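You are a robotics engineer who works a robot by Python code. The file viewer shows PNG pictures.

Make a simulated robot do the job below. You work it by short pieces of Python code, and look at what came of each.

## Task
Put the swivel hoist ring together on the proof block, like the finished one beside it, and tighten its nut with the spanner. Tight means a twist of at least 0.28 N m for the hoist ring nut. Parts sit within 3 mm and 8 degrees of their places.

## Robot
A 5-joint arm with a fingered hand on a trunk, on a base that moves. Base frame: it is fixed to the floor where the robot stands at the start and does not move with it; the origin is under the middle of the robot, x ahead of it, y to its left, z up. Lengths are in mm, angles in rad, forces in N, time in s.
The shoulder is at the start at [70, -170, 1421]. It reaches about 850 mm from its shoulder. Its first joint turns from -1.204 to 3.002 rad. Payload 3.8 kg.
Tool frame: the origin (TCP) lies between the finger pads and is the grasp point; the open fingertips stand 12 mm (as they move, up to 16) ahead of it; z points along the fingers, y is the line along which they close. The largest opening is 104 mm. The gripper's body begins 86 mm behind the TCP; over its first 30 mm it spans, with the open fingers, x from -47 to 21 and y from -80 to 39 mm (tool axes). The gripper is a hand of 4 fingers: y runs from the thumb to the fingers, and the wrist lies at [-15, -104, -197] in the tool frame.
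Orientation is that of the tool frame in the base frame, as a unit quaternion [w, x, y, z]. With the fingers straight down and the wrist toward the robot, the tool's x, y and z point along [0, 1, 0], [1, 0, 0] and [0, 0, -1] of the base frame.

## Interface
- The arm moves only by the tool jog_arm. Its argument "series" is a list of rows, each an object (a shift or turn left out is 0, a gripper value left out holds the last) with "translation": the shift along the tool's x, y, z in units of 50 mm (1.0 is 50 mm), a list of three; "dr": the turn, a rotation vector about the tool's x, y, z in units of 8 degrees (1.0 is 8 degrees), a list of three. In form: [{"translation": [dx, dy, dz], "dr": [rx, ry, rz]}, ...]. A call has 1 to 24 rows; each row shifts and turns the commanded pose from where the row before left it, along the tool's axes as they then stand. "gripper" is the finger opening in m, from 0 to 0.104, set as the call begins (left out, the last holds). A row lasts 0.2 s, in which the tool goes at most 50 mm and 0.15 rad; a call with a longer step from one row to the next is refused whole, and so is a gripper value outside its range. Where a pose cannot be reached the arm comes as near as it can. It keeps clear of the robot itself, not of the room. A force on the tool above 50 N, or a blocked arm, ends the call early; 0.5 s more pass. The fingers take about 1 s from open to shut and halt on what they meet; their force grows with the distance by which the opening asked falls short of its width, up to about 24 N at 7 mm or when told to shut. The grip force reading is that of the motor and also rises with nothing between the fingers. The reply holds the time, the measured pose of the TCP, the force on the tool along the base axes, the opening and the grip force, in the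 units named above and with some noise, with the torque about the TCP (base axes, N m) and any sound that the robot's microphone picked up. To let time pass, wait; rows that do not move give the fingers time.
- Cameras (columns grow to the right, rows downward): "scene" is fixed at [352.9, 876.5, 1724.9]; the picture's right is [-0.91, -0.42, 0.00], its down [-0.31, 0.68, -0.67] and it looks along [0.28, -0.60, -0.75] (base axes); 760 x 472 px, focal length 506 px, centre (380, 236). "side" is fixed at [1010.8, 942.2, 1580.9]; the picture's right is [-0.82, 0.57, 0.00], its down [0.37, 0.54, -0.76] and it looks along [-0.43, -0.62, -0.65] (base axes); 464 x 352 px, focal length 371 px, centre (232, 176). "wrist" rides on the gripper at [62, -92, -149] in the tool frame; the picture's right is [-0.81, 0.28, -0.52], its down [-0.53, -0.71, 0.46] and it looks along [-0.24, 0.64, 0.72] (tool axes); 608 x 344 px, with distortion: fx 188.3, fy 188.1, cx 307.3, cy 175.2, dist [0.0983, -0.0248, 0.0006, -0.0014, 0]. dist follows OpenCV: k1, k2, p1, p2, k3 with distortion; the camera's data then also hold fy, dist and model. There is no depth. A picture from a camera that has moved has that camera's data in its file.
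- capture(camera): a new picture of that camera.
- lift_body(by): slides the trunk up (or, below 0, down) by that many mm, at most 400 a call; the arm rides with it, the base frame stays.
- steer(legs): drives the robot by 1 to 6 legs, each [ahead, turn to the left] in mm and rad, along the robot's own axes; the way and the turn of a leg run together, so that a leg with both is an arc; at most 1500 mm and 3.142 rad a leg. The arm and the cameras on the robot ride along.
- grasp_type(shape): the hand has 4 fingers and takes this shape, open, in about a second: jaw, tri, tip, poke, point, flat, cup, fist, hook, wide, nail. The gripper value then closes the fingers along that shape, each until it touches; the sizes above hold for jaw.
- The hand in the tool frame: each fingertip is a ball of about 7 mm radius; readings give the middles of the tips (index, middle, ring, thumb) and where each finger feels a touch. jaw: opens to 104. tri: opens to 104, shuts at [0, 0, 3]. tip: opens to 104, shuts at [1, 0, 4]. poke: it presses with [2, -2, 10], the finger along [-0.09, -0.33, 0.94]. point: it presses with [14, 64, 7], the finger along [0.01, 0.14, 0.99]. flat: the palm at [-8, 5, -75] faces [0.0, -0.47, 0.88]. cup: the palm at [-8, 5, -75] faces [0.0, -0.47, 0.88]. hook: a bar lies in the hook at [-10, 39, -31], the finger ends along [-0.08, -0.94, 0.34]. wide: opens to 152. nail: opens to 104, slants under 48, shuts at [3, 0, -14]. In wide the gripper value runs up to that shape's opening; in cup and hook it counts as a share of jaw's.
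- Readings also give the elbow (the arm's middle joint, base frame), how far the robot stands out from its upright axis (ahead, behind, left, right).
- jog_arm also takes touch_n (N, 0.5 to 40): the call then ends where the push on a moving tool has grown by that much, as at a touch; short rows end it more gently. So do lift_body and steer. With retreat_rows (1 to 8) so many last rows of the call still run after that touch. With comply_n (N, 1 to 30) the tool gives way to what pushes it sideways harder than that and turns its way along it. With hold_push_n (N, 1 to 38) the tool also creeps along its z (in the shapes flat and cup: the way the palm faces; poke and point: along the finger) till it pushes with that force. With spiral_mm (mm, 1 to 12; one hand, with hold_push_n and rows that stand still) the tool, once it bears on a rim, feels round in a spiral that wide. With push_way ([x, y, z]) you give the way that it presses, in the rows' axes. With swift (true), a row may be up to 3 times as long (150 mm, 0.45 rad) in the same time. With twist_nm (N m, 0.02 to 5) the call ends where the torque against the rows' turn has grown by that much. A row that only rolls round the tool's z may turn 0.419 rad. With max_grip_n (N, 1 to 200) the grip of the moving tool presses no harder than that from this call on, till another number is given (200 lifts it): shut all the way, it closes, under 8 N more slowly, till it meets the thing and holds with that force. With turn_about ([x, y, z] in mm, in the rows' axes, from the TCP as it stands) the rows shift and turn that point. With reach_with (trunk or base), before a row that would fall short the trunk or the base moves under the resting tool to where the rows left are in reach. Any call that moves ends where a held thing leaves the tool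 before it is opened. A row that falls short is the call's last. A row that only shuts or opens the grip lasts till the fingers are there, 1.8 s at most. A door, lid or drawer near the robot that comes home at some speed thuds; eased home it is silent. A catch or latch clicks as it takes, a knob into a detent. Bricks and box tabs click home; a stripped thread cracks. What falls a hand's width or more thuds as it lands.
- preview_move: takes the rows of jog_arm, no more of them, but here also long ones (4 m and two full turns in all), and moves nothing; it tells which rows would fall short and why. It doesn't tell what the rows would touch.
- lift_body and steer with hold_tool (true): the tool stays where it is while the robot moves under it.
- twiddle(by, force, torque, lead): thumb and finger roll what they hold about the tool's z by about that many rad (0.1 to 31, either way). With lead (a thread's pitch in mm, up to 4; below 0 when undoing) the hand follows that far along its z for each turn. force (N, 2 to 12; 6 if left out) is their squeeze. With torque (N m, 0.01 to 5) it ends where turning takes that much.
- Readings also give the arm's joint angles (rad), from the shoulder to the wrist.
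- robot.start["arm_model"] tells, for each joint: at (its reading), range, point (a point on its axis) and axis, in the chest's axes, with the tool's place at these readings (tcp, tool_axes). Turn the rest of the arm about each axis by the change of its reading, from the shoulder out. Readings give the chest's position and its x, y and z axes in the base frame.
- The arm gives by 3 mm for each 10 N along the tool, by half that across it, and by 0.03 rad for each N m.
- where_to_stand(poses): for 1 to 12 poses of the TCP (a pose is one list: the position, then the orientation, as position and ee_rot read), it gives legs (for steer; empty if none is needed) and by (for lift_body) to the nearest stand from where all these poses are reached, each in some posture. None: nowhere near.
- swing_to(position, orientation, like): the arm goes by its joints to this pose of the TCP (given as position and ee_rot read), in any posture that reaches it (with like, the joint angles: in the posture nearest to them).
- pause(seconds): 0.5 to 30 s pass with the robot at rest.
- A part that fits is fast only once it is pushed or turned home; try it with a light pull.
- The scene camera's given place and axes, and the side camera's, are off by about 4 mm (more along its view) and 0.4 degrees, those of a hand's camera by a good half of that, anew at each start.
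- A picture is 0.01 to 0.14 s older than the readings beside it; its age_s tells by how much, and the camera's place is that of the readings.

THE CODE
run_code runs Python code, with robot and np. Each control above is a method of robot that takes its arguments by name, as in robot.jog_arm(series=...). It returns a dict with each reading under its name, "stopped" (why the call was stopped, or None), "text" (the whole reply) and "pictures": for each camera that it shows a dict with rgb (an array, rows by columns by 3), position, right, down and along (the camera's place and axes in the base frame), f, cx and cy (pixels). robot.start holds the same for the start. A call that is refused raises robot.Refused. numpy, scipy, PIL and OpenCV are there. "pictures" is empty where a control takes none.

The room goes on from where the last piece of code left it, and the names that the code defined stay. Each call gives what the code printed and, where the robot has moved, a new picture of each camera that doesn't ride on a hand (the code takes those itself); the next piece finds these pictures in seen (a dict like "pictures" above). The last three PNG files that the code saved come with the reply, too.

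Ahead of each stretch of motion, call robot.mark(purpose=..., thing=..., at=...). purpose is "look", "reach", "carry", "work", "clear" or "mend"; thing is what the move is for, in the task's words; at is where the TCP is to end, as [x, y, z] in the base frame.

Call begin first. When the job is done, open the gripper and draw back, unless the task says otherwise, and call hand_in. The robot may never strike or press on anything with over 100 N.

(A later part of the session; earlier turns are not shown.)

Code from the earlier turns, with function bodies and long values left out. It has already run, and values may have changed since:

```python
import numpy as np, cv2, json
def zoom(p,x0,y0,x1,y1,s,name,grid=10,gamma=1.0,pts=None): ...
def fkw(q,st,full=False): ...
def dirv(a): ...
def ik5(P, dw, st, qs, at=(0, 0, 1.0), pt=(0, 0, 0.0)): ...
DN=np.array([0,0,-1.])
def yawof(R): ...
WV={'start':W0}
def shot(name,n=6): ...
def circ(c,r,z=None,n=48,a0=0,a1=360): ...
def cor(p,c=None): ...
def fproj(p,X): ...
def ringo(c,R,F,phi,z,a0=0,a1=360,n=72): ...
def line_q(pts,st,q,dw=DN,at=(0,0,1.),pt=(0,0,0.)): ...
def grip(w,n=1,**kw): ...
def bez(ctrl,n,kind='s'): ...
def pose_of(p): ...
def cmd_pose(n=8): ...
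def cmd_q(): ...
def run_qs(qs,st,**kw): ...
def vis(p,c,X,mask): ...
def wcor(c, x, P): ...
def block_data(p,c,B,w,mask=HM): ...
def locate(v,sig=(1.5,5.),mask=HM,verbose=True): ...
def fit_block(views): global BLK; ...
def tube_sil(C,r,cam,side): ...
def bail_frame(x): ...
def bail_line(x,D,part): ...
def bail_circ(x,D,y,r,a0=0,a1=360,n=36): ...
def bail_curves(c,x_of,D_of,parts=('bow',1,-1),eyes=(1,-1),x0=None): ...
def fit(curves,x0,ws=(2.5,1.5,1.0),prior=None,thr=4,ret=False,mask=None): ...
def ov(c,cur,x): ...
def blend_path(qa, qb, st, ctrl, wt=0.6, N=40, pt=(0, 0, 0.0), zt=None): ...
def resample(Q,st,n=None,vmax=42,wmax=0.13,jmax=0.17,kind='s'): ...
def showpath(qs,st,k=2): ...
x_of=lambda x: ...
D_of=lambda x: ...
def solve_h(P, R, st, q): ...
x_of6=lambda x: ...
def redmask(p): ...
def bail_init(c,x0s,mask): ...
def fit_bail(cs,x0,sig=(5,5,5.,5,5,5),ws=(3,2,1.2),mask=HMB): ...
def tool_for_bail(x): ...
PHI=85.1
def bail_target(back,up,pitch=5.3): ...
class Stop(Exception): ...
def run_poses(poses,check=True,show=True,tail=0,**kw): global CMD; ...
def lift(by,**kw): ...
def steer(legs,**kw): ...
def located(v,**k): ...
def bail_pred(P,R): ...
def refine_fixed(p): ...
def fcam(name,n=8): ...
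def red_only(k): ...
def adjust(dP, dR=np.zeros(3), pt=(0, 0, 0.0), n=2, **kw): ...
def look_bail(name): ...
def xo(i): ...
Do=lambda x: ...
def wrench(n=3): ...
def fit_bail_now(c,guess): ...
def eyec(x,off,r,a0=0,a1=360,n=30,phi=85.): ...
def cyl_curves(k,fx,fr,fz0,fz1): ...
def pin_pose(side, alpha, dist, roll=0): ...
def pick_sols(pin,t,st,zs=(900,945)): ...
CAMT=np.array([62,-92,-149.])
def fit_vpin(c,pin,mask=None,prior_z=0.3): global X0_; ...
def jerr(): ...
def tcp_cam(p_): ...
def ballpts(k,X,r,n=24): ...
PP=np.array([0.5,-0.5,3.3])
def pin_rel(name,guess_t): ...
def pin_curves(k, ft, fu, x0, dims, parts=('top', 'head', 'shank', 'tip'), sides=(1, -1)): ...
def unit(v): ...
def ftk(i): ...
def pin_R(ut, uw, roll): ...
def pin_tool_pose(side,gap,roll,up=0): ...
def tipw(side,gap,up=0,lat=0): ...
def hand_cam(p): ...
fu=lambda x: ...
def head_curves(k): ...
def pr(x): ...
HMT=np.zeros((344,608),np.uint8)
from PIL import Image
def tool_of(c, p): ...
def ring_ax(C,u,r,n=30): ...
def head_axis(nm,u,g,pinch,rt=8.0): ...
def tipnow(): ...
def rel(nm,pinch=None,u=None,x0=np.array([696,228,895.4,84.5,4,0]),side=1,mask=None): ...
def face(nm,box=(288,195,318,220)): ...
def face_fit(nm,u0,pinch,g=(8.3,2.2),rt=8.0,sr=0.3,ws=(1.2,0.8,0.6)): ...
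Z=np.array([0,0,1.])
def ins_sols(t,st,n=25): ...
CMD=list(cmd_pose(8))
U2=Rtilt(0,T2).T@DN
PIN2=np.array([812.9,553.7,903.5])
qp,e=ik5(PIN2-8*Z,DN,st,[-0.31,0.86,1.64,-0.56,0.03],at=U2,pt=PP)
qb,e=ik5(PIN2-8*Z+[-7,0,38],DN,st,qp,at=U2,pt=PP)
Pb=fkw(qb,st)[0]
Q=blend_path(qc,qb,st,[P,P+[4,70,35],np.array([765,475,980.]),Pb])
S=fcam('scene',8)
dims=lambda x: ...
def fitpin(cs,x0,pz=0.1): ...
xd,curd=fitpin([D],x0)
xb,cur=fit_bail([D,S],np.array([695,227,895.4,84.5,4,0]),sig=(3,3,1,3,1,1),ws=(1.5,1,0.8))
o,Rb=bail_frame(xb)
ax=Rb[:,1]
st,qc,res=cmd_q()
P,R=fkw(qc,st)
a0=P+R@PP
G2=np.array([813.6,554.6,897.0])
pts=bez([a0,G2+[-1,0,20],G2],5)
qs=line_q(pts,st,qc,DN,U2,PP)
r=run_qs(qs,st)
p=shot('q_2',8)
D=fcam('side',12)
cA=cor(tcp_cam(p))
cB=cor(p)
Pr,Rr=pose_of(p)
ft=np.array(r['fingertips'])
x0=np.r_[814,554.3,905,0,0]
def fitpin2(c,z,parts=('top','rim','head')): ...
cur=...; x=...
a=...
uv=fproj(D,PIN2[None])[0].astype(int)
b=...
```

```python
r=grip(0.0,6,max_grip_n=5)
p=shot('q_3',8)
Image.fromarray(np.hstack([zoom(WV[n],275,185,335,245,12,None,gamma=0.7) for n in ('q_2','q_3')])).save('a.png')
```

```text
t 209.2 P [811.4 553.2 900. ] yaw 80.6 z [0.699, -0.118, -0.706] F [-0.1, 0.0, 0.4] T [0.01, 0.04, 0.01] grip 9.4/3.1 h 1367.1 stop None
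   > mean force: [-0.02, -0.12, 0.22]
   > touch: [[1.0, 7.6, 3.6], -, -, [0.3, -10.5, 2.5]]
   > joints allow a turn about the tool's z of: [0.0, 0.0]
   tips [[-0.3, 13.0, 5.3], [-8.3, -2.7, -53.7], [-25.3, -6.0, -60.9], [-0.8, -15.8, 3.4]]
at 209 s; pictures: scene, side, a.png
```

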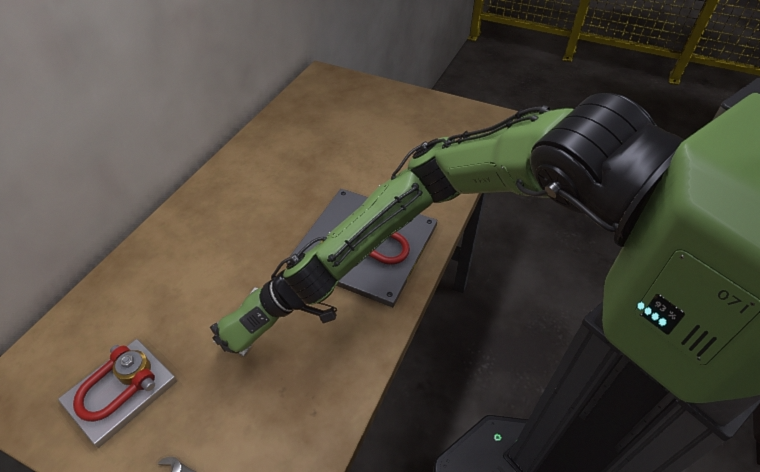

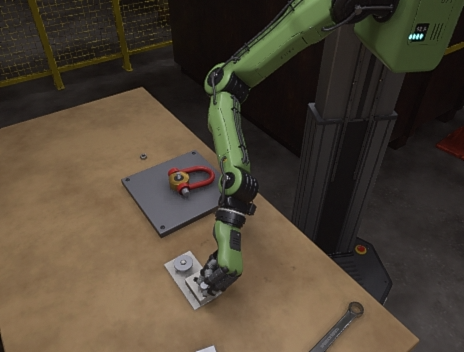

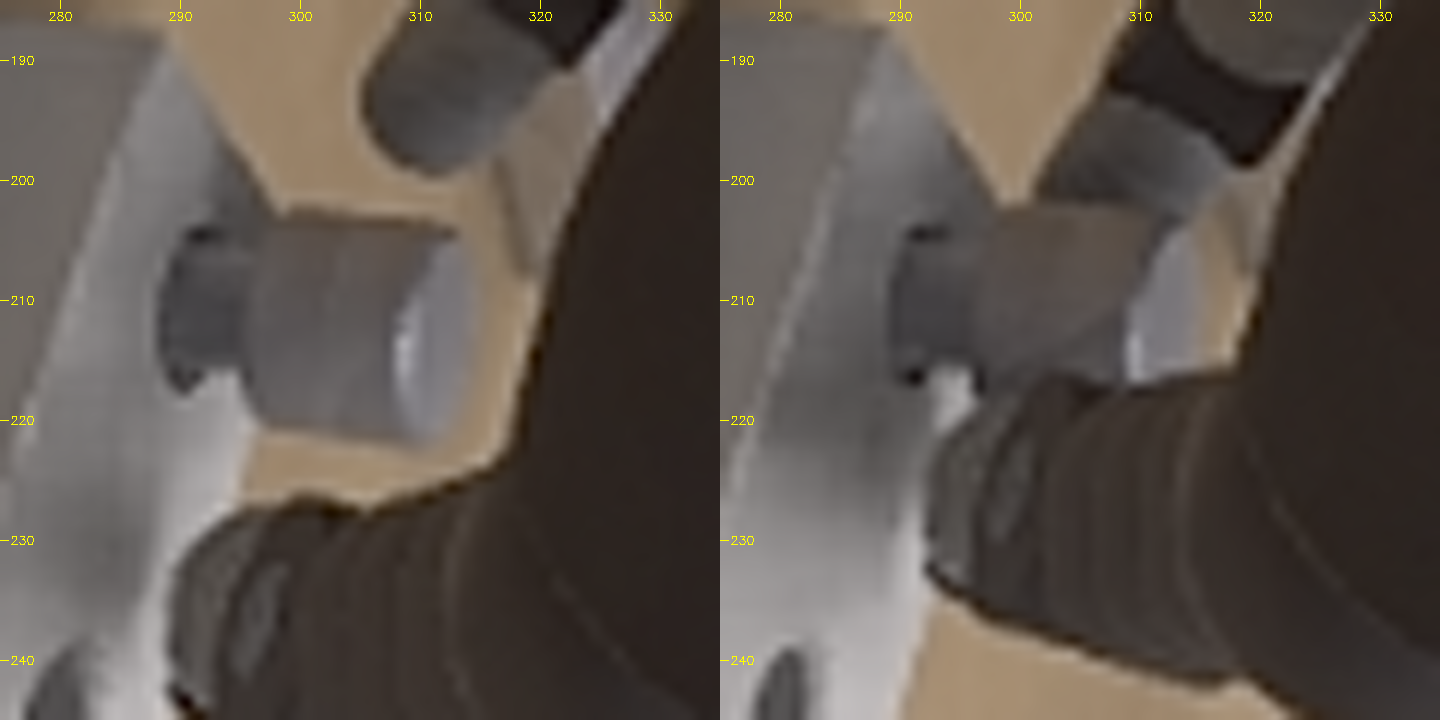

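```python
st,qc,res=cmd_q(); P,R=fkw(qc,st); a0=P+R@PP
pts=[a0+z*Z for z in (1,4,9,15,22,30,38,45,50)]
qs=line_q(pts,st,qc,DN,U2,PP); showpath(qs,st,4)
qi,e=ik5(tipw('L',-26),dirv(PHI),np.r_[st[:2],np.radians(29.5),st[3]],[-0.7,1.12,1.32,0.4,2.09],at=U2,pt=PP+33*U2)
robot.mark(purpose='carry',thing='pin',at=[float(x) for x in fkw(qi,np.r_[st[:2],np.radians(29.5),st[3]])[0]])
r=run_qs(qs,st)
p=shot('q_4',8); D4=fcam('side',10); S4=fcam('scene',10)
ok=r['touch'][0] is not None and r['touch'][3] is not None
if ok:
    r=steer([[0,np.radians(29.5-np.degrees(st[2]))*1.014]])
    p=shot('q_5',8)
Image.fromarray(np.hstack([zoom(WV[n],255,180,335,245,9,None,gamma=0.7) for n in ('q_4','q_5')])).save('a.png')
```

```text
P [812. 555. 901.] z [ 0.7  -0.12 -0.71] yaw 80 q [-0.3   0.85  1.63 -0.56  0.03] elb [ 536.  239. 1144.]
  P [812. 555. 922.] z [ 0.69 -0.15 -0.71] yaw 78 q [-0.32  0.9   1.7  -0.65  0.1 ] elb [ 546.  235. 1156.]
  P [812. 556. 950.] z [ 0.67 -0.21 -0.71] yaw 73 q [-0.3   0.94  1.79 -0.82  0.18] elb [ 556.  237. 1166.]
t 211.5 P [811.7 553.9 950. ] yaw 72.5 z [0.674, -0.213, -0.707] F [-0.1, -0.6, -0.1] T [-0.03, 0.02, 0.0] grip 9.3/2.6 h 1367.1 stop None err [ 0.07 -1.6   0.38] [0.001, 0.0, -0.002]
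   > touch: [[1.4, 7.7, 3.9], -, -, [1.0, -8.7, 3.0]]
   > joints allow a turn about the tool's z of: [0.0, 0.0]
t 213.7 P [781.6 150.8 950.2] yaw 38.2 z [0.437, -0.557, -0.707] F [0.3, 0.1, -1.0] T [0.01, 0.02, 0.0] grip 9.3/2.9 h 1367.1 stop None err [-0.51 -2.83  0.58] [-0.002, 0.001, -0.003]
   > touch: [[1.0, 8.1, 3.9], -, -, [1.0, -9.0, 2.6]]
   chest [143.1, 403.2, 1367.1] 28.92827343486229
at 214 s; pictures: scene, side, a.png
```

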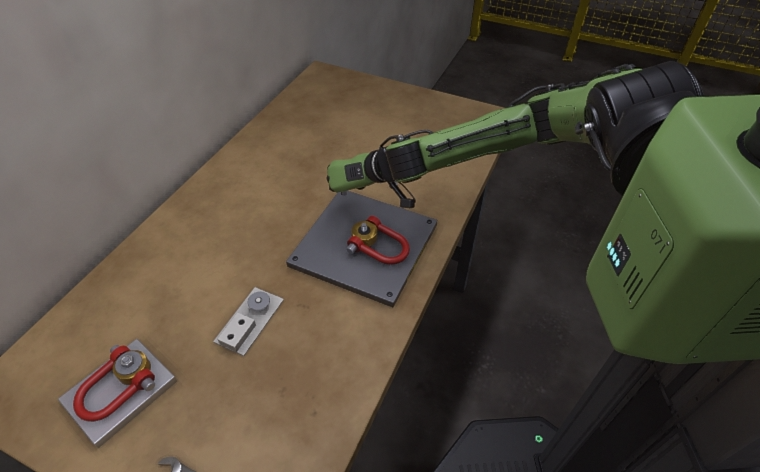

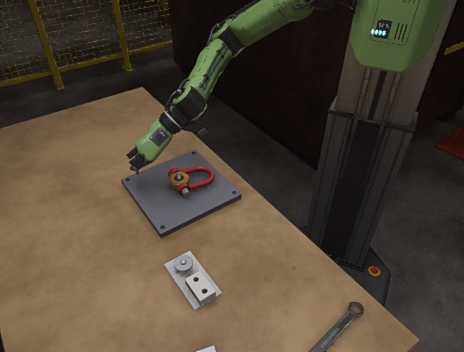

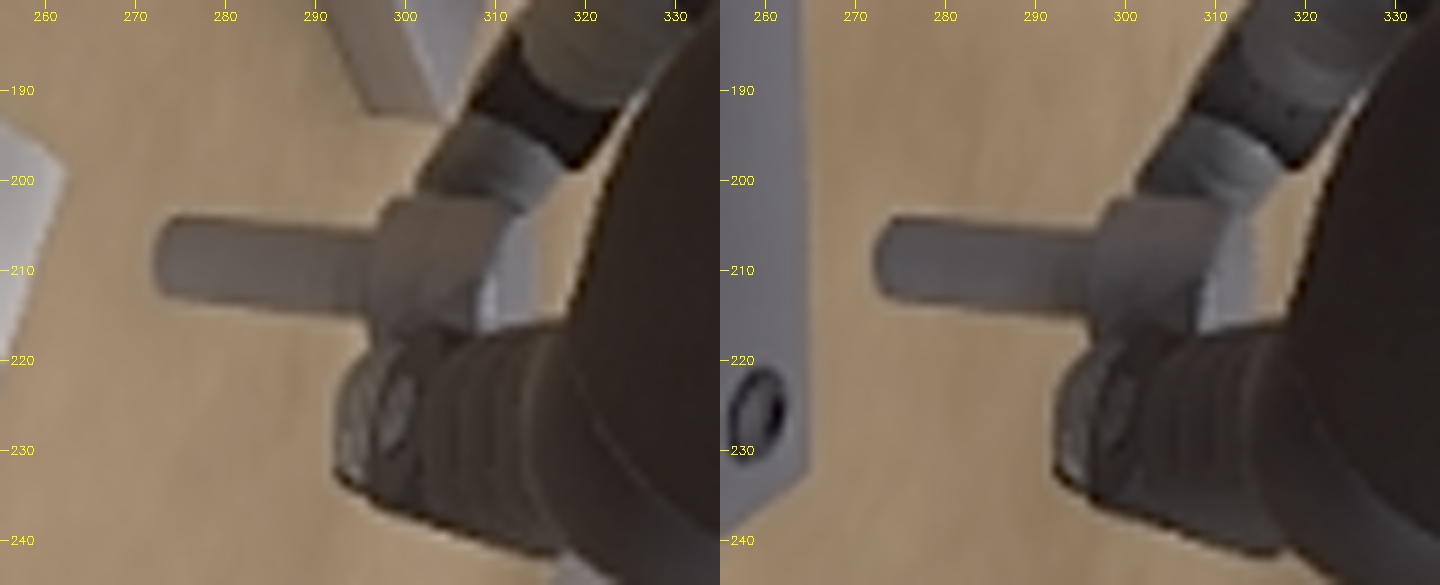

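```python
D=fcam('side',16); S=fcam('scene',16)
p=WV['q_5']; cA=cor(tcp_cam(p)); Pr,Rr=pose_of(p)
W2=np.cross([0,1.,0],U2)
fu=lambda x:unit(U2+x[3]*np.array([0,1.,0])+x[4]*W2)
def pinfit(c,Pr,Rr,x0,free=False,parts=('top','rim','headend','shank','tip'),pr=None):
    dm=lambda x:(9.0,x[5],x[6],x[7])
    cur=pin_curves(c,lambda x:Pr+Rr@x[:3],lambda x:Rr@fu(x),x0,dm,parts=parts)
    cur+=pin_curves(c,lambda x:Pr+Rr@x[:3],lambda x:Rr@fu(x),x0,dm,parts=('head',),sides=(pr,)) if pr else []
    def prior(x):
        u=fu(x); d=np.array([0.8,-0.7,3.4])-x[:3]; d=d-(d@u)*u
        return np.r_[d/0.8*0.3,(x[5]-15.5)/0.7*0.3,(x[6]-5)/0.3*0.3,(x[7]-41.5)/2*0.3,x[3:5]/0.1*0.3]
    x=fit(cur,x0,ws=(2.5,1.2,0.8),thr=3,prior=prior); return x,cur
x0=np.r_[PP-7.5*U2,0,0,15.5,5,43]
x,cur=pinfit(cA,Pr,Rr,x0); print(fu(x),'tip',x[:3]+x[7]*fu(x))
xw=x
a=zoom(cA,260,185,330,235,12,None,gamma=0.7,pts=ov(cA,cur,x))
ims=[]
for c in (S,D):
    uv=fproj(c,(Pr+Rr@(PP+15*U2))[None])[0].astype(int)
    pts=np.vstack([fproj(c,circ(Pr+Rr@(x[:3]+s*fu(x)),r,n=14)) for s,r in ((15.5,9),(x[7],5))])
    ims.append(np.vstack([zoom(c,uv[0]-15,uv[1]-15,uv[0]+15,uv[1]+15,18,None,gamma=0.7),zoom(c,uv[0]-15,uv[1]-15,uv[0]+15,uv[1]+15,18,None,gamma=0.7,pts=pts)]))
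Image.fromarray(a).save('a.png'); Image.fromarray(np.hstack(ims)).save('b.png')
xb,cur=fit_bail([D,S],np.array([694.5,226.6,895.4,83.2,5,0]),sig=(3,3,1,3,1,1),ws=(1.5,1,0.8))
Image.fromarray(zoom(WV['q_5'],0,0,608,344,2,None,gamma=0.8,grid=50)).save('c.png')
```

```text
fit [-4.97  0.92 -2.01 -0.07  0.06 14.52  4.87 40.72] n 71 med 0.16
[ 0.75 -0.07  0.66] tip [25.48 -1.73 24.88]
fit [694.65 226.69 895.21  83.45   5.27  -0.2 ] n 421 med 0.14
at 214 s; pictures: a.png, b.png, c.png
```

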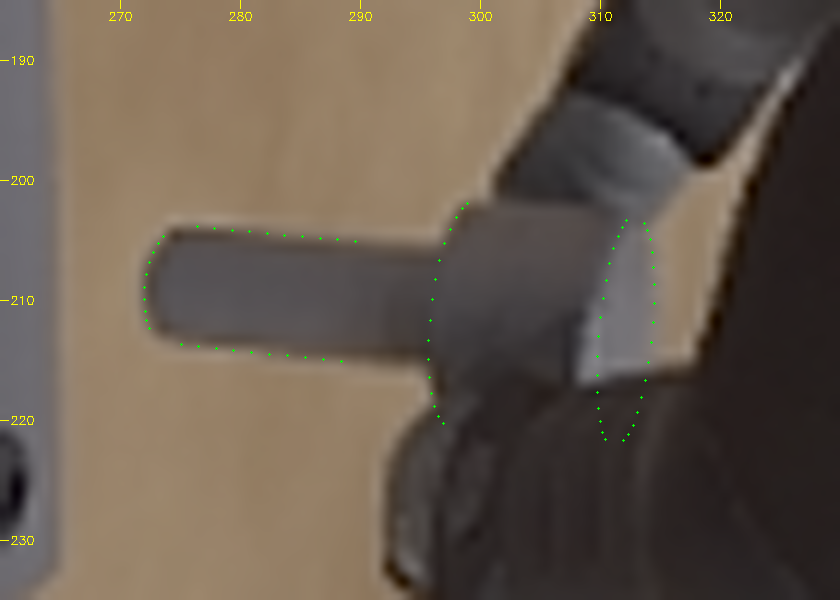

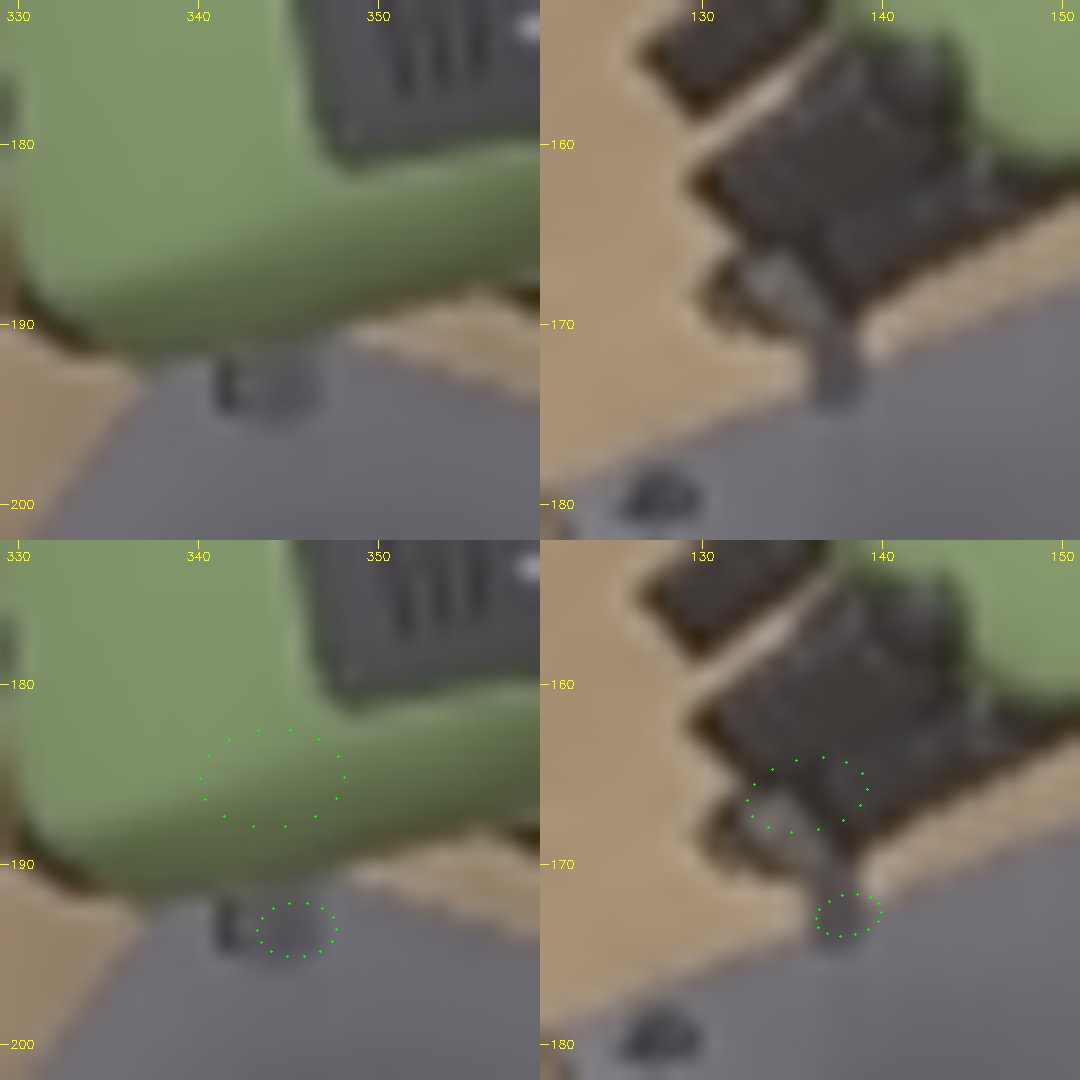

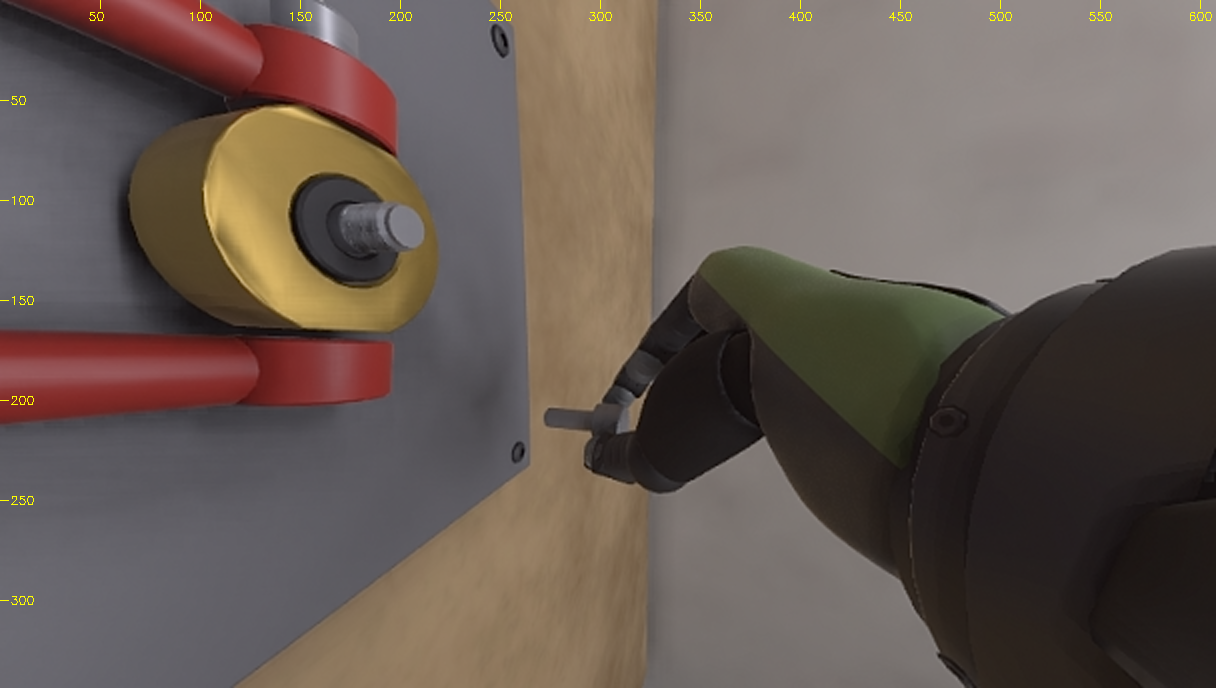

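```python
def pinfit2(c,ext,Pr,Rr,x0,st_=0.04):
    dm=lambda x:(9.0,x[5],x[6],x[7])
    cur=pin_curves(c,lambda x:Pr+Rr@x[:3],lambda x:Rr@fu(x),x0,dm,parts=('top','headend','shank','tip'))
    for k in ext: cur+=pin_curves(k,lambda x:Pr+Rr@x[:3],lambda x:Rr@fu(x),x0,dm,parts=('shank','tip'))
    def prior(x):
        u=fu(x); d=np.array([0.8,-0.7,3.4])-x[:3]; d=d-(d@u)*u
        return np.r_[d/0.8*0.3,(x[5]-15.5)/0.7*0.3,(x[6]-5)/0.3*0.3,(x[7]-41.5)/2*0.3,x[3:5]/st_*0.3]
    x=fit(cur,x0,ws=(1.5,1.0,0.8),thr=3,prior=prior); print('   u',np.round(fu(x),3).tolist(),'tip',x[:3]+x[7]*fu(x)); return x,cur
x0=np.r_[-4.8,0,-2,-0.03,0,15,4.9,41]
x,cur=pinfit2(cA,[],Pr,Rr,x0); x,cur=pinfit2(cA,[D],Pr,Rr,x0)
p4=WV['q_4']; x4,cur4=pinfit2(cor(tcp_cam(p4)),[D4],*pose_of(p4),x0)
uv=fproj(D4,(pose_of(p4)[0]+pose_of(p4)[1]@(PP+15*U2))[None])[0].astype(int)
Image.fromarray(np.hstack([zoom(D4,uv[0]-15,uv[1]-15,uv[0]+15,uv[1]+15,18,None,gamma=0.7,pts=ov(D4,cur4,x4)),zoom(D,122,153,152,183,18,None,gamma=0.7,pts=ov(D,cur,x))])).save('b.png')
c=located('q_5',mask=HMT); print(c['position']-cA['position'])
cam=np.array(c['position']); av=np.degrees(np.arctan2(cam[1]-228.5,cam[0]-693.8))
curB=[(c,lambda x:ringo(x[:2],27.8,25.8,x[2],x[3],av+80,av+280,60)),(c,lambda x:ringo(x[:2],27.8,25.8,x[2],x[3]-24,av-70,av+70,30))]
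xB=fit(curB,[693.8,228.5,85,907.3],ws=(3,1.5,1))
xb,cur=fit_bail([c],np.array([694.6,226.6,895.3,83.3,5,0]),sig=(3,3,0.5,3,1,1),mask=HMT)
Image.fromarray(zoom(c,0,0,240,230,5,None,gamma=0.8,grid=20,pts=np.vstack([ov(c,curB,xB),ov(c,cur,xb)]))).save('a.png')
```

```text
fit [-5.2   1.1  -1.92 -0.08  0.08 14.77  4.87 40.63] n 62 med 0.13
   u [0.759, -0.078, 0.646] tip [25.64 -2.05 24.33]
fit [-4.87  1.19 -1.88 -0.06  0.04 14.33  4.91 41.02] n 83 med 0.17
   u [0.731, -0.057, 0.68] tip [25.13 -1.16 26.  ]
fit [-5.02  0.95 -1.61 -0.02 -0.   14.75  4.91 42.02] n 89 med 0.14
   u [0.704, -0.017, 0.71] tip [24.58  0.23 28.21]
q_5 shift [-1.59  0.12 -0.85] turn [ 3.34 -0.67  0.28] n [2, 60, 34, 0, 40, 40, 0, 0] med 0.13
[-0.83  1.27 -0.83]
fit [693.23 227.5   86.13 907.8 ] n 79 med 0.16
fit [693.21 226.32 894.92  83.39   6.43   1.28] n 104 med 0.26
at 214 s; pictures: b.png, a.png
```

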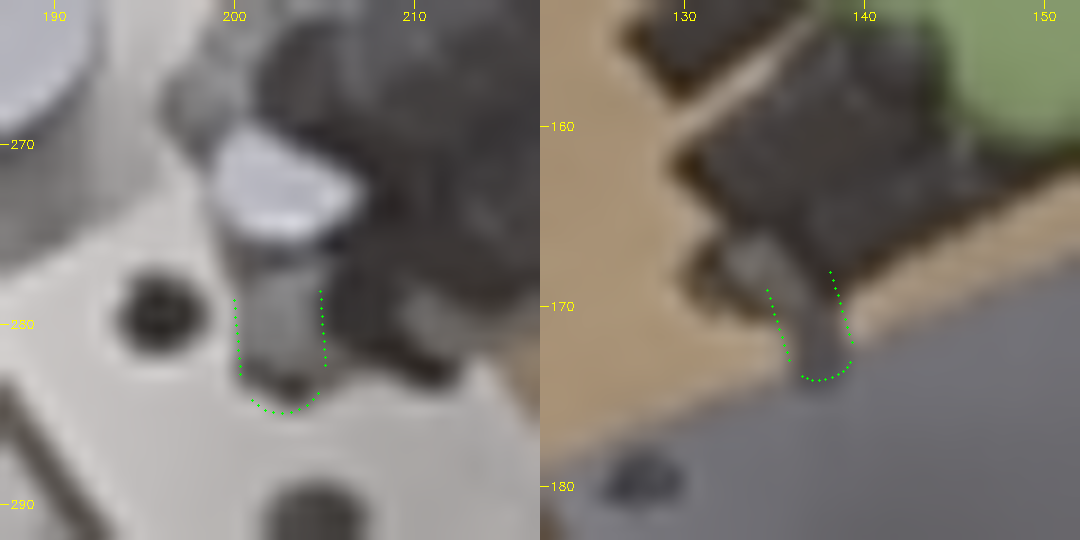

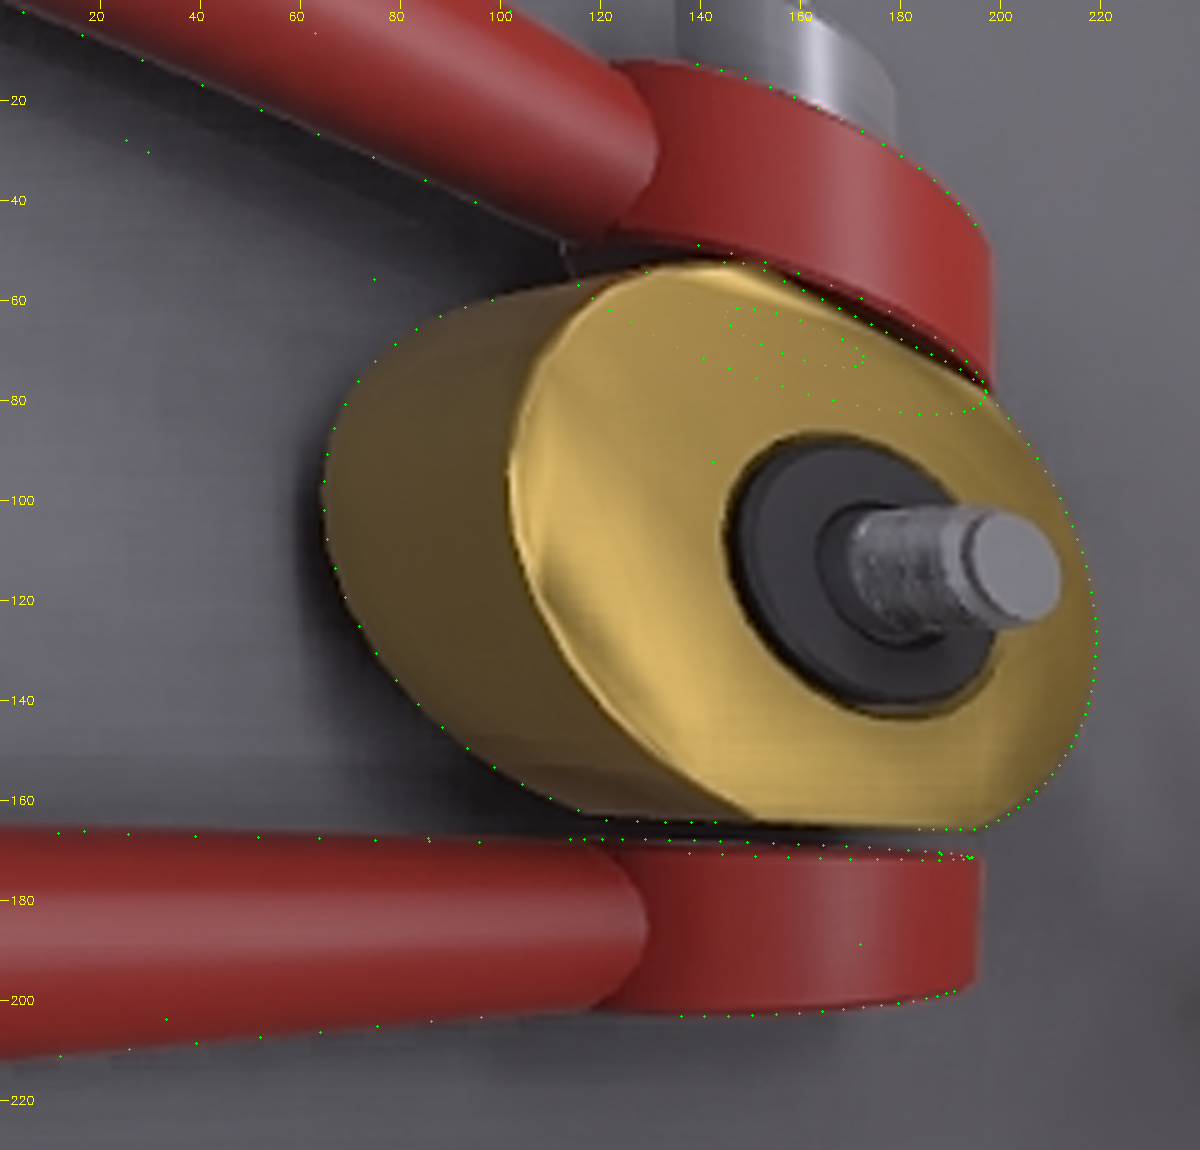

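```python
U2f=unit(np.array([0.717,-0.037,0.696])); TOP2=np.array([-4.95,1.05,-1.75]); TIP2=TOP2+41.5*U2f
H2=np.r_[np.array([694.3,226.6])-42.65*dirv(83.4)[:2],895.3]; UW=dirv(84.3); LAT=dirv(84.3-90)
CMD=list(cmd_pose(8))
st,qc,res=cmd_q(); P,R=fkw(qc,st); print(st,qc,res)
qb,e=ik5(H2-11*UW,UW,st,[-0.7,1.12,1.32,0.4,2.09],at=U2f,pt=TIP2); Pb,Rb_=fkw(qb,st); print(qb,e,Pb,Rb_)
Q=blend_path(qc,qb,st,[P,np.array([740,125,960.]),np.array([683,112,945.]),Pb])
qs=resample(Q,st); print(len(qs))
for x in qs:
    p_,R_,pts=fkw(x,st,True); print(p_.round(),'tip',(p_+R_@TIP2).round(),'u',R_@U2f,'cam',(p_+R_@CAMT).round(),'q',x,'low',min((p_+R_@np.array(k))[2] for k in ([-47,-68,-100],[-47,39,-80],[21,-68,-60],[21,39,-60],[-35,-6,-55])).round())
```

```text
[ 143.34  402.37    0.5  1365.46] [-0.31  0.95  1.79 -0.82  0.19] [ 0.03 -0.    0.02  0.02  0.09  0.02]
[-0.73  1.16  1.38  0.32  2.15] 1.632099709347856e-07 [683.98 136.84 897.56] [[ 0.16  0.99  0.03]
 [ 0.71 -0.14  0.7 ]
 [ 0.69 -0.08 -0.72]]
24
[780. 148. 951.] tip [781. 147. 914.] u [-0.03 -0.   -1.  ] cam [ 613.  201. 1012.] q [-0.36  1.    1.79 -0.76  0.24] low 978.0
[778. 146. 951.] tip [779. 145. 914.] u [-0.03  0.01 -1.  ] cam [ 608.  188. 1013.] q [-0.42  1.06  1.79 -0.67  0.3 ] low 978.0
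[775. 144. 951.] tip [775. 144. 914.] u [-0.05  0.03 -1.  ] cam [ 603.  175. 1016.] q [-0.48  1.13  1.78 -0.57  0.37] low 979.0
[770. 143. 950.] tip [770. 144. 913.] u [-0.08  0.05 -1.  ] cam [ 599.  160. 1020.] q [-0.56  1.21  1.76 -0.46  0.46] low 980.0
[765. 141. 948.] tip [763. 144. 912.] u [-0.13  0.08 -0.99] cam [ 597.  144. 1027.] q [-0.63  1.3   1.73 -0.33  0.55] low 982.0
[760. 140. 946.] tip [755. 143. 910.] u [-0.2   0.1  -0.97] cam [ 597.  130. 1036.] q [-0.71  1.4   1.69 -0.2   0.66] low 984.0
[754. 137. 944.] tip [745. 142. 909.] u [-0.29  0.13 -0.95] cam [ 600.  116. 1046.] q [-0.78  1.49  1.64 -0.05  0.77] low 987.0
[746. 135. 943.] tip [734. 141. 908.] u [-0.38  0.18 -0.91] cam [ 604.  105. 1058.] q [-0.83  1.56  1.58  0.09  0.9 ] low 990.0
[737. 132. 942.] tip [722. 141. 910.] u [-0.47  0.25 -0.85] cam [ 606.   96. 1069.] q [-0.87  1.6   1.52  0.21  1.03] low 993.0
[728. 129. 942.] tip [711. 141. 912.] u [-0.53  0.32 -0.79] cam [ 608.   90. 1078.] q [-0.9   1.61  1.47  0.31  1.15] low 996.0
[720. 127. 942.] tip [701. 142. 914.] u [-0.56  0.41 -0.72] cam [ 607.   87. 1084.] q [-0.9   1.61  1.44  0.38  1.26] low 997.0
[712. 125. 941.] tip [693. 143. 915.] u [-0.57  0.51 -0.65] cam [ 606.   84. 1088.] q [-0.9   1.58  1.41  0.42  1.36] low 993.0
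[706. 124. 939.] tip [687. 146. 916.] u [-0.55  0.6  -0.58] cam [ 604.   83. 1089.] q [-0.89  1.55  1.4   0.45  1.46] low 987.0
[701. 123. 936.] tip [683. 148. 915.] u [-0.51  0.69 -0.51] cam [ 602.   83. 1088.] q [-0.88  1.51  1.39  0.45  1.55] low 981.0
[696. 124. 932.] tip [681. 152. 914.] u [-0.46  0.77 -0.45] cam [ 600.   83. 1086.] q [-0.86  1.47  1.38  0.45  1.63] low 974.0
[693. 125. 928.] tip [680. 155. 912.] u [-0.4   0.83 -0.38] cam [ 599.   84. 1083.] q [-0.84  1.42  1.38  0.44  1.71] low 966.0
[690. 126. 924.] tip [679. 158. 910.] u [-0.33  0.89 -0.32] cam [ 598.   85. 1080.] q [-0.83  1.38  1.38  0.43  1.78] low 958.0
[688. 127. 919.] tip [680. 161. 908.] u [-0.26  0.93 -0.26] cam [ 597.   86. 1076.] q [-0.81  1.34  1.38  0.41  1.85] low 950.0
[687. 129. 915.] tip [681. 164. 905.] u [-0.18  0.96 -0.2 ] cam [ 597.   86. 1072.] q [-0.79  1.3   1.38  0.39  1.92] low 942.0
[686. 131. 911.] tip [682. 166. 903.] u [-0.11  0.98 -0.15] cam [ 597.   87. 1068.] q [-0.78  1.26  1.38  0.38  1.98] low 935.0
[685. 132. 907.] tip [684. 169. 901.] u [-0.05  0.99 -0.1 ] cam [ 597.   88. 1064.] q [-0.76  1.23  1.38  0.36  2.03] low 928.0
[684. 134. 903.] tip [686. 170. 899.] u [ 0.01  1.   -0.06] cam [ 597.   89. 1061.] q [-0.75  1.2   1.38  0.34  2.08] low 922.0
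[684. 136. 900.] tip [687. 172. 897.] u [ 0.06  1.   -0.03] cam [ 597.   89. 1058.] q [-0.74  1.18  1.38  0.33  2.12] low 917.0
[684. 137. 898.] tip [688. 173. 895.] u [ 0.1  1.  -0. ] cam [ 598.   89. 1055.] q [-0.73  1.16  1.38  0.32  2.15] low 913.0
at 214 s; pictures: scene, side
```

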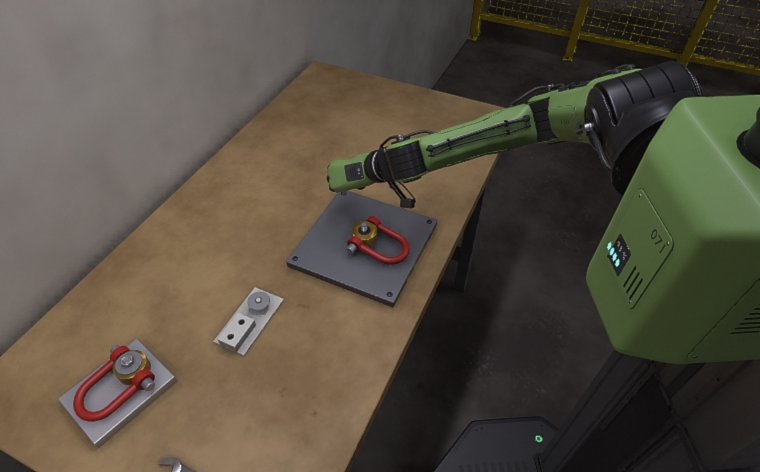

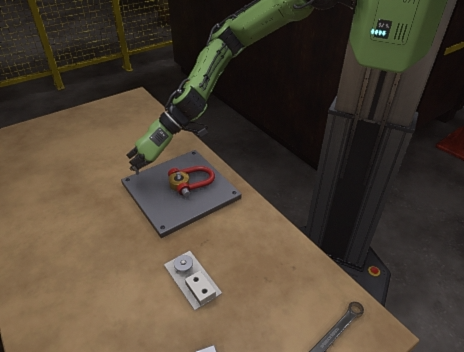

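```python
r=run_qs(qs,st,max_grip_n=6)
print(r['fingertips'])
p=shot('j_1',10)
Image.fromarray(zoom(p,200,140,350,270,8,None,gamma=0.7)).save('a.png')
Image.fromarray(zoom(p,0,0,608,344,2,None,gamma=0.8,grid=50)).save('c.png')
```

```text
t 219.0 P [685.4 136.  898.8] yaw -7.9 z [0.038, 0.694, -0.719] F [0.1, -0.3, -1.1] T [-0.03, 0.0, -0.01] grip 12.0/5.7 h 1367.8 stop None err [ 1.42 -0.84  1.24] [-0.003, -0.004, -0.001]
   > touch: [[0.9, 8.7, 3.3], -, -, [0.7, -10.1, 3.1]]
   > joints allow a turn about the tool's z of: [0.175, 0.0]
[[1.2, 11.4, 3.7], [-7.4, -1.5, -57.7], [-25.0, -4.3, -65.3], [0.3, -16.0, 3.6]]
at 219 s; pictures: scene, side, a.png, c.png
```

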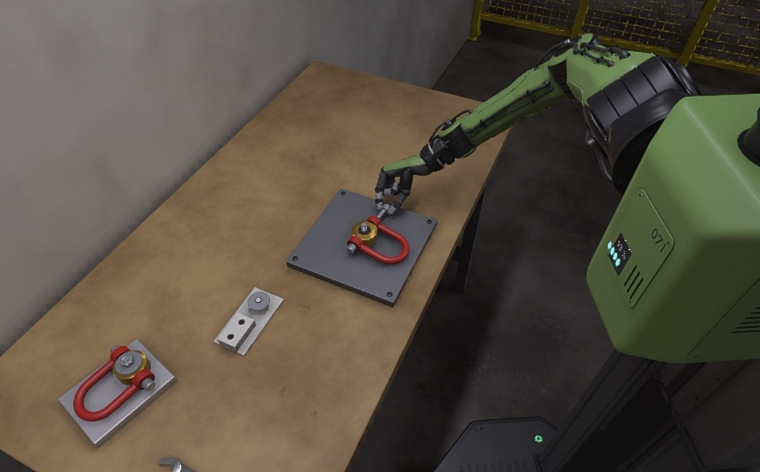

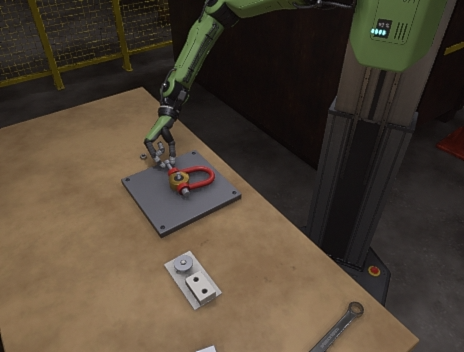

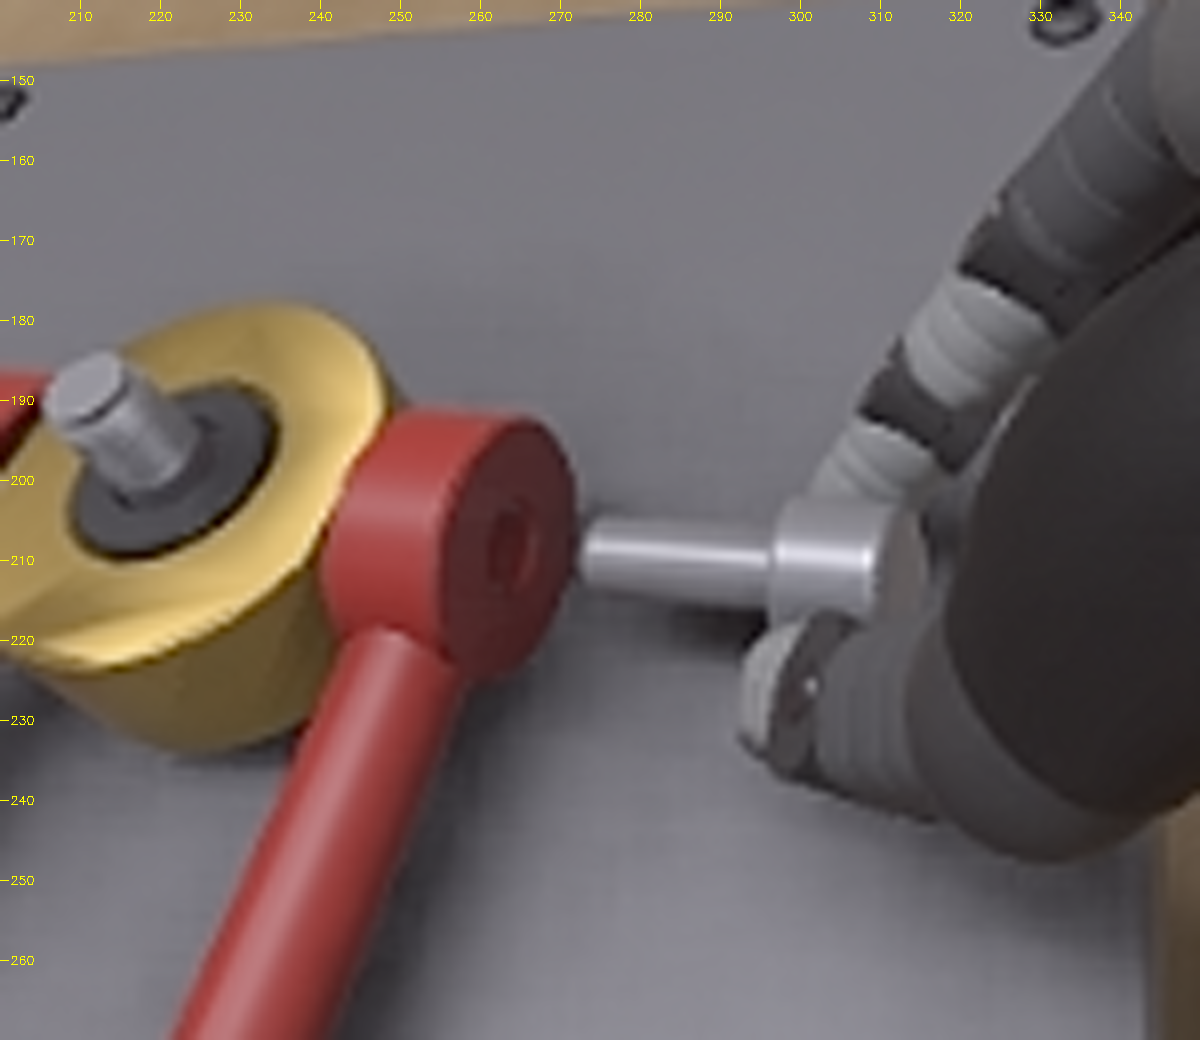

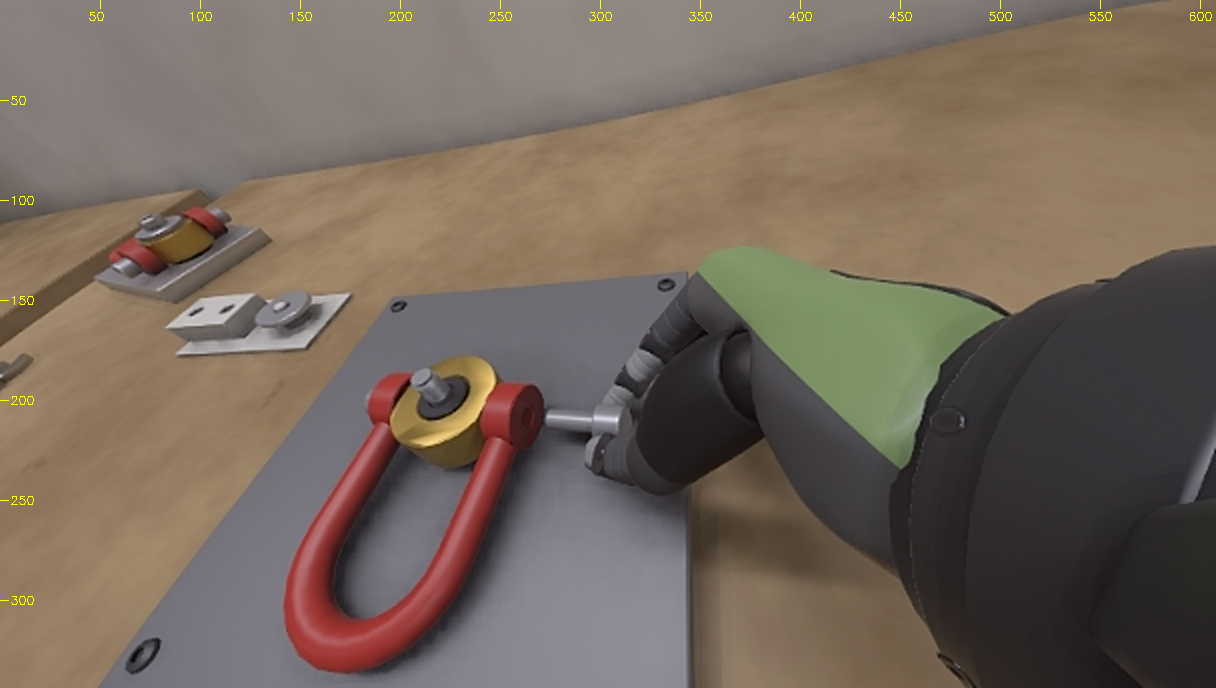

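```python
D=fcam('side',16); S=fcam('scene',16)
p=WV['j_1']; c=located('j_1',mask=HMT); Pt,Rt=tool_of(c,p); print(Pt-pose_of(p)[0])
xb,curb=fit_bail([c,S,D],np.array([694.5,226.6,895.3,83.3,5,0]),sig=(3,3,0.5,3,1,1),ws=(2,1.2,0.8),mask=HMT)
xb1,curb1=fit_bail([c],np.array([694.5,226.6,895.3,83.3,5,0]),sig=(3,3,0.5,3,1,1),ws=(2,1.2,0.8),mask=HMT)
o,Rb=bail_frame(xb1); hole=o-42.65*Rb[:,1]
x0=np.r_[TOP2+[0,-0.5,0],-0.037,0.015,15,4.9,41.5]
for ext in ([],[S],[D],[S,D]):
    x,cur=pinfit2(c,ext,Pt,Rt,x0,0.03); tip=Pt+Rt@(x[:3]+x[7]*fu(x)); d=tip-hole
    print('   in %.1f lat %.1f up %.1f'%(d@Rb[:,1],d@Rb[:,0],d[2]),'dir',np.round(Rt@fu(x),3).tolist(),np.round(Rb[:,1],3).tolist())
a=zoom(c,245,185,325,235,14,None,gamma=0.7,pts=np.vstack([ov(c,cur,x),ov(c,curb1,xb1)]))
ims=[]
for k in (S,D):
    uv=fproj(k,tip[None])[0].astype(int)
    ims.append(np.vstack([zoom(k,uv[0]-15,uv[1]-17,uv[0]+15,uv[1]+13,18,None,gamma=0.7),zoom(k,uv[0]-15,uv[1]-17,uv[0]+15,uv[1]+13,18,None,gamma=0.7,pts=np.vstack([ov(k,cur,x),ov(k,curb,xb)]))]))
Image.fromarray(a).save('a.png'); Image.fromarray(np.hstack(ims)).save('b.png')
```

```text
j_1 shift [-1.58 -1.9  -1.4 ] turn [ 2.49 -1.   -1.96] n [60, 60, 14, 0, 40, 25, 37, 0] med 0.12
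[-1.93 -0.96 -1.26]
fit [693.92 225.98 894.77  83.03   5.05   0.38] n 647 med 0.21
fit [693.4  225.24 895.58  82.93   5.08   0.11] n 234 med 0.16
fit [-5.17  0.48 -2.93 -0.02 -0.01 14.68  4.56 41.83] n 61 med 0.17
   u [0.699, -0.024, 0.715] tip [24.05 -0.53 26.98]
   in -12.0 lat 1.0 up -0.6 dir [0.113, 0.993, -0.027] [0.123, 0.992, 0.002]
fit [-5.    0.63 -2.75 -0.02 -0.03 14.44  4.51 42.13] n 84 med 0.16
   u [0.684, -0.015, 0.73] tip [23.8  -0.   27.99]
   in -11.5 lat 1.4 up -1.5 dir [0.12, 0.992, -0.048] [0.123, 0.992, 0.002]
fit [-4.94  0.24 -3.39 -0.03 -0.01 14.61  4.44 41.76] n 86 med 0.17
   u [0.7, -0.027, 0.714] tip [24.27 -0.88 26.42]
   in -12.3 lat 0.8 up -0.0 dir [0.11, 0.994, -0.025] [0.123, 0.992, 0.002]
fit [-4.2  -0.23 -4.   -0.   -0.05 14.1   4.37 42.1 ] n 106 med 0.17
   u [0.671, -0.004, 0.742] tip [24.03 -0.41 27.24]
   in -11.9 lat 1.1 up -0.8 dir [0.129, 0.989, -0.067] [0.123, 0.992, 0.002]
at 219 s; pictures: a.png, b.png
```

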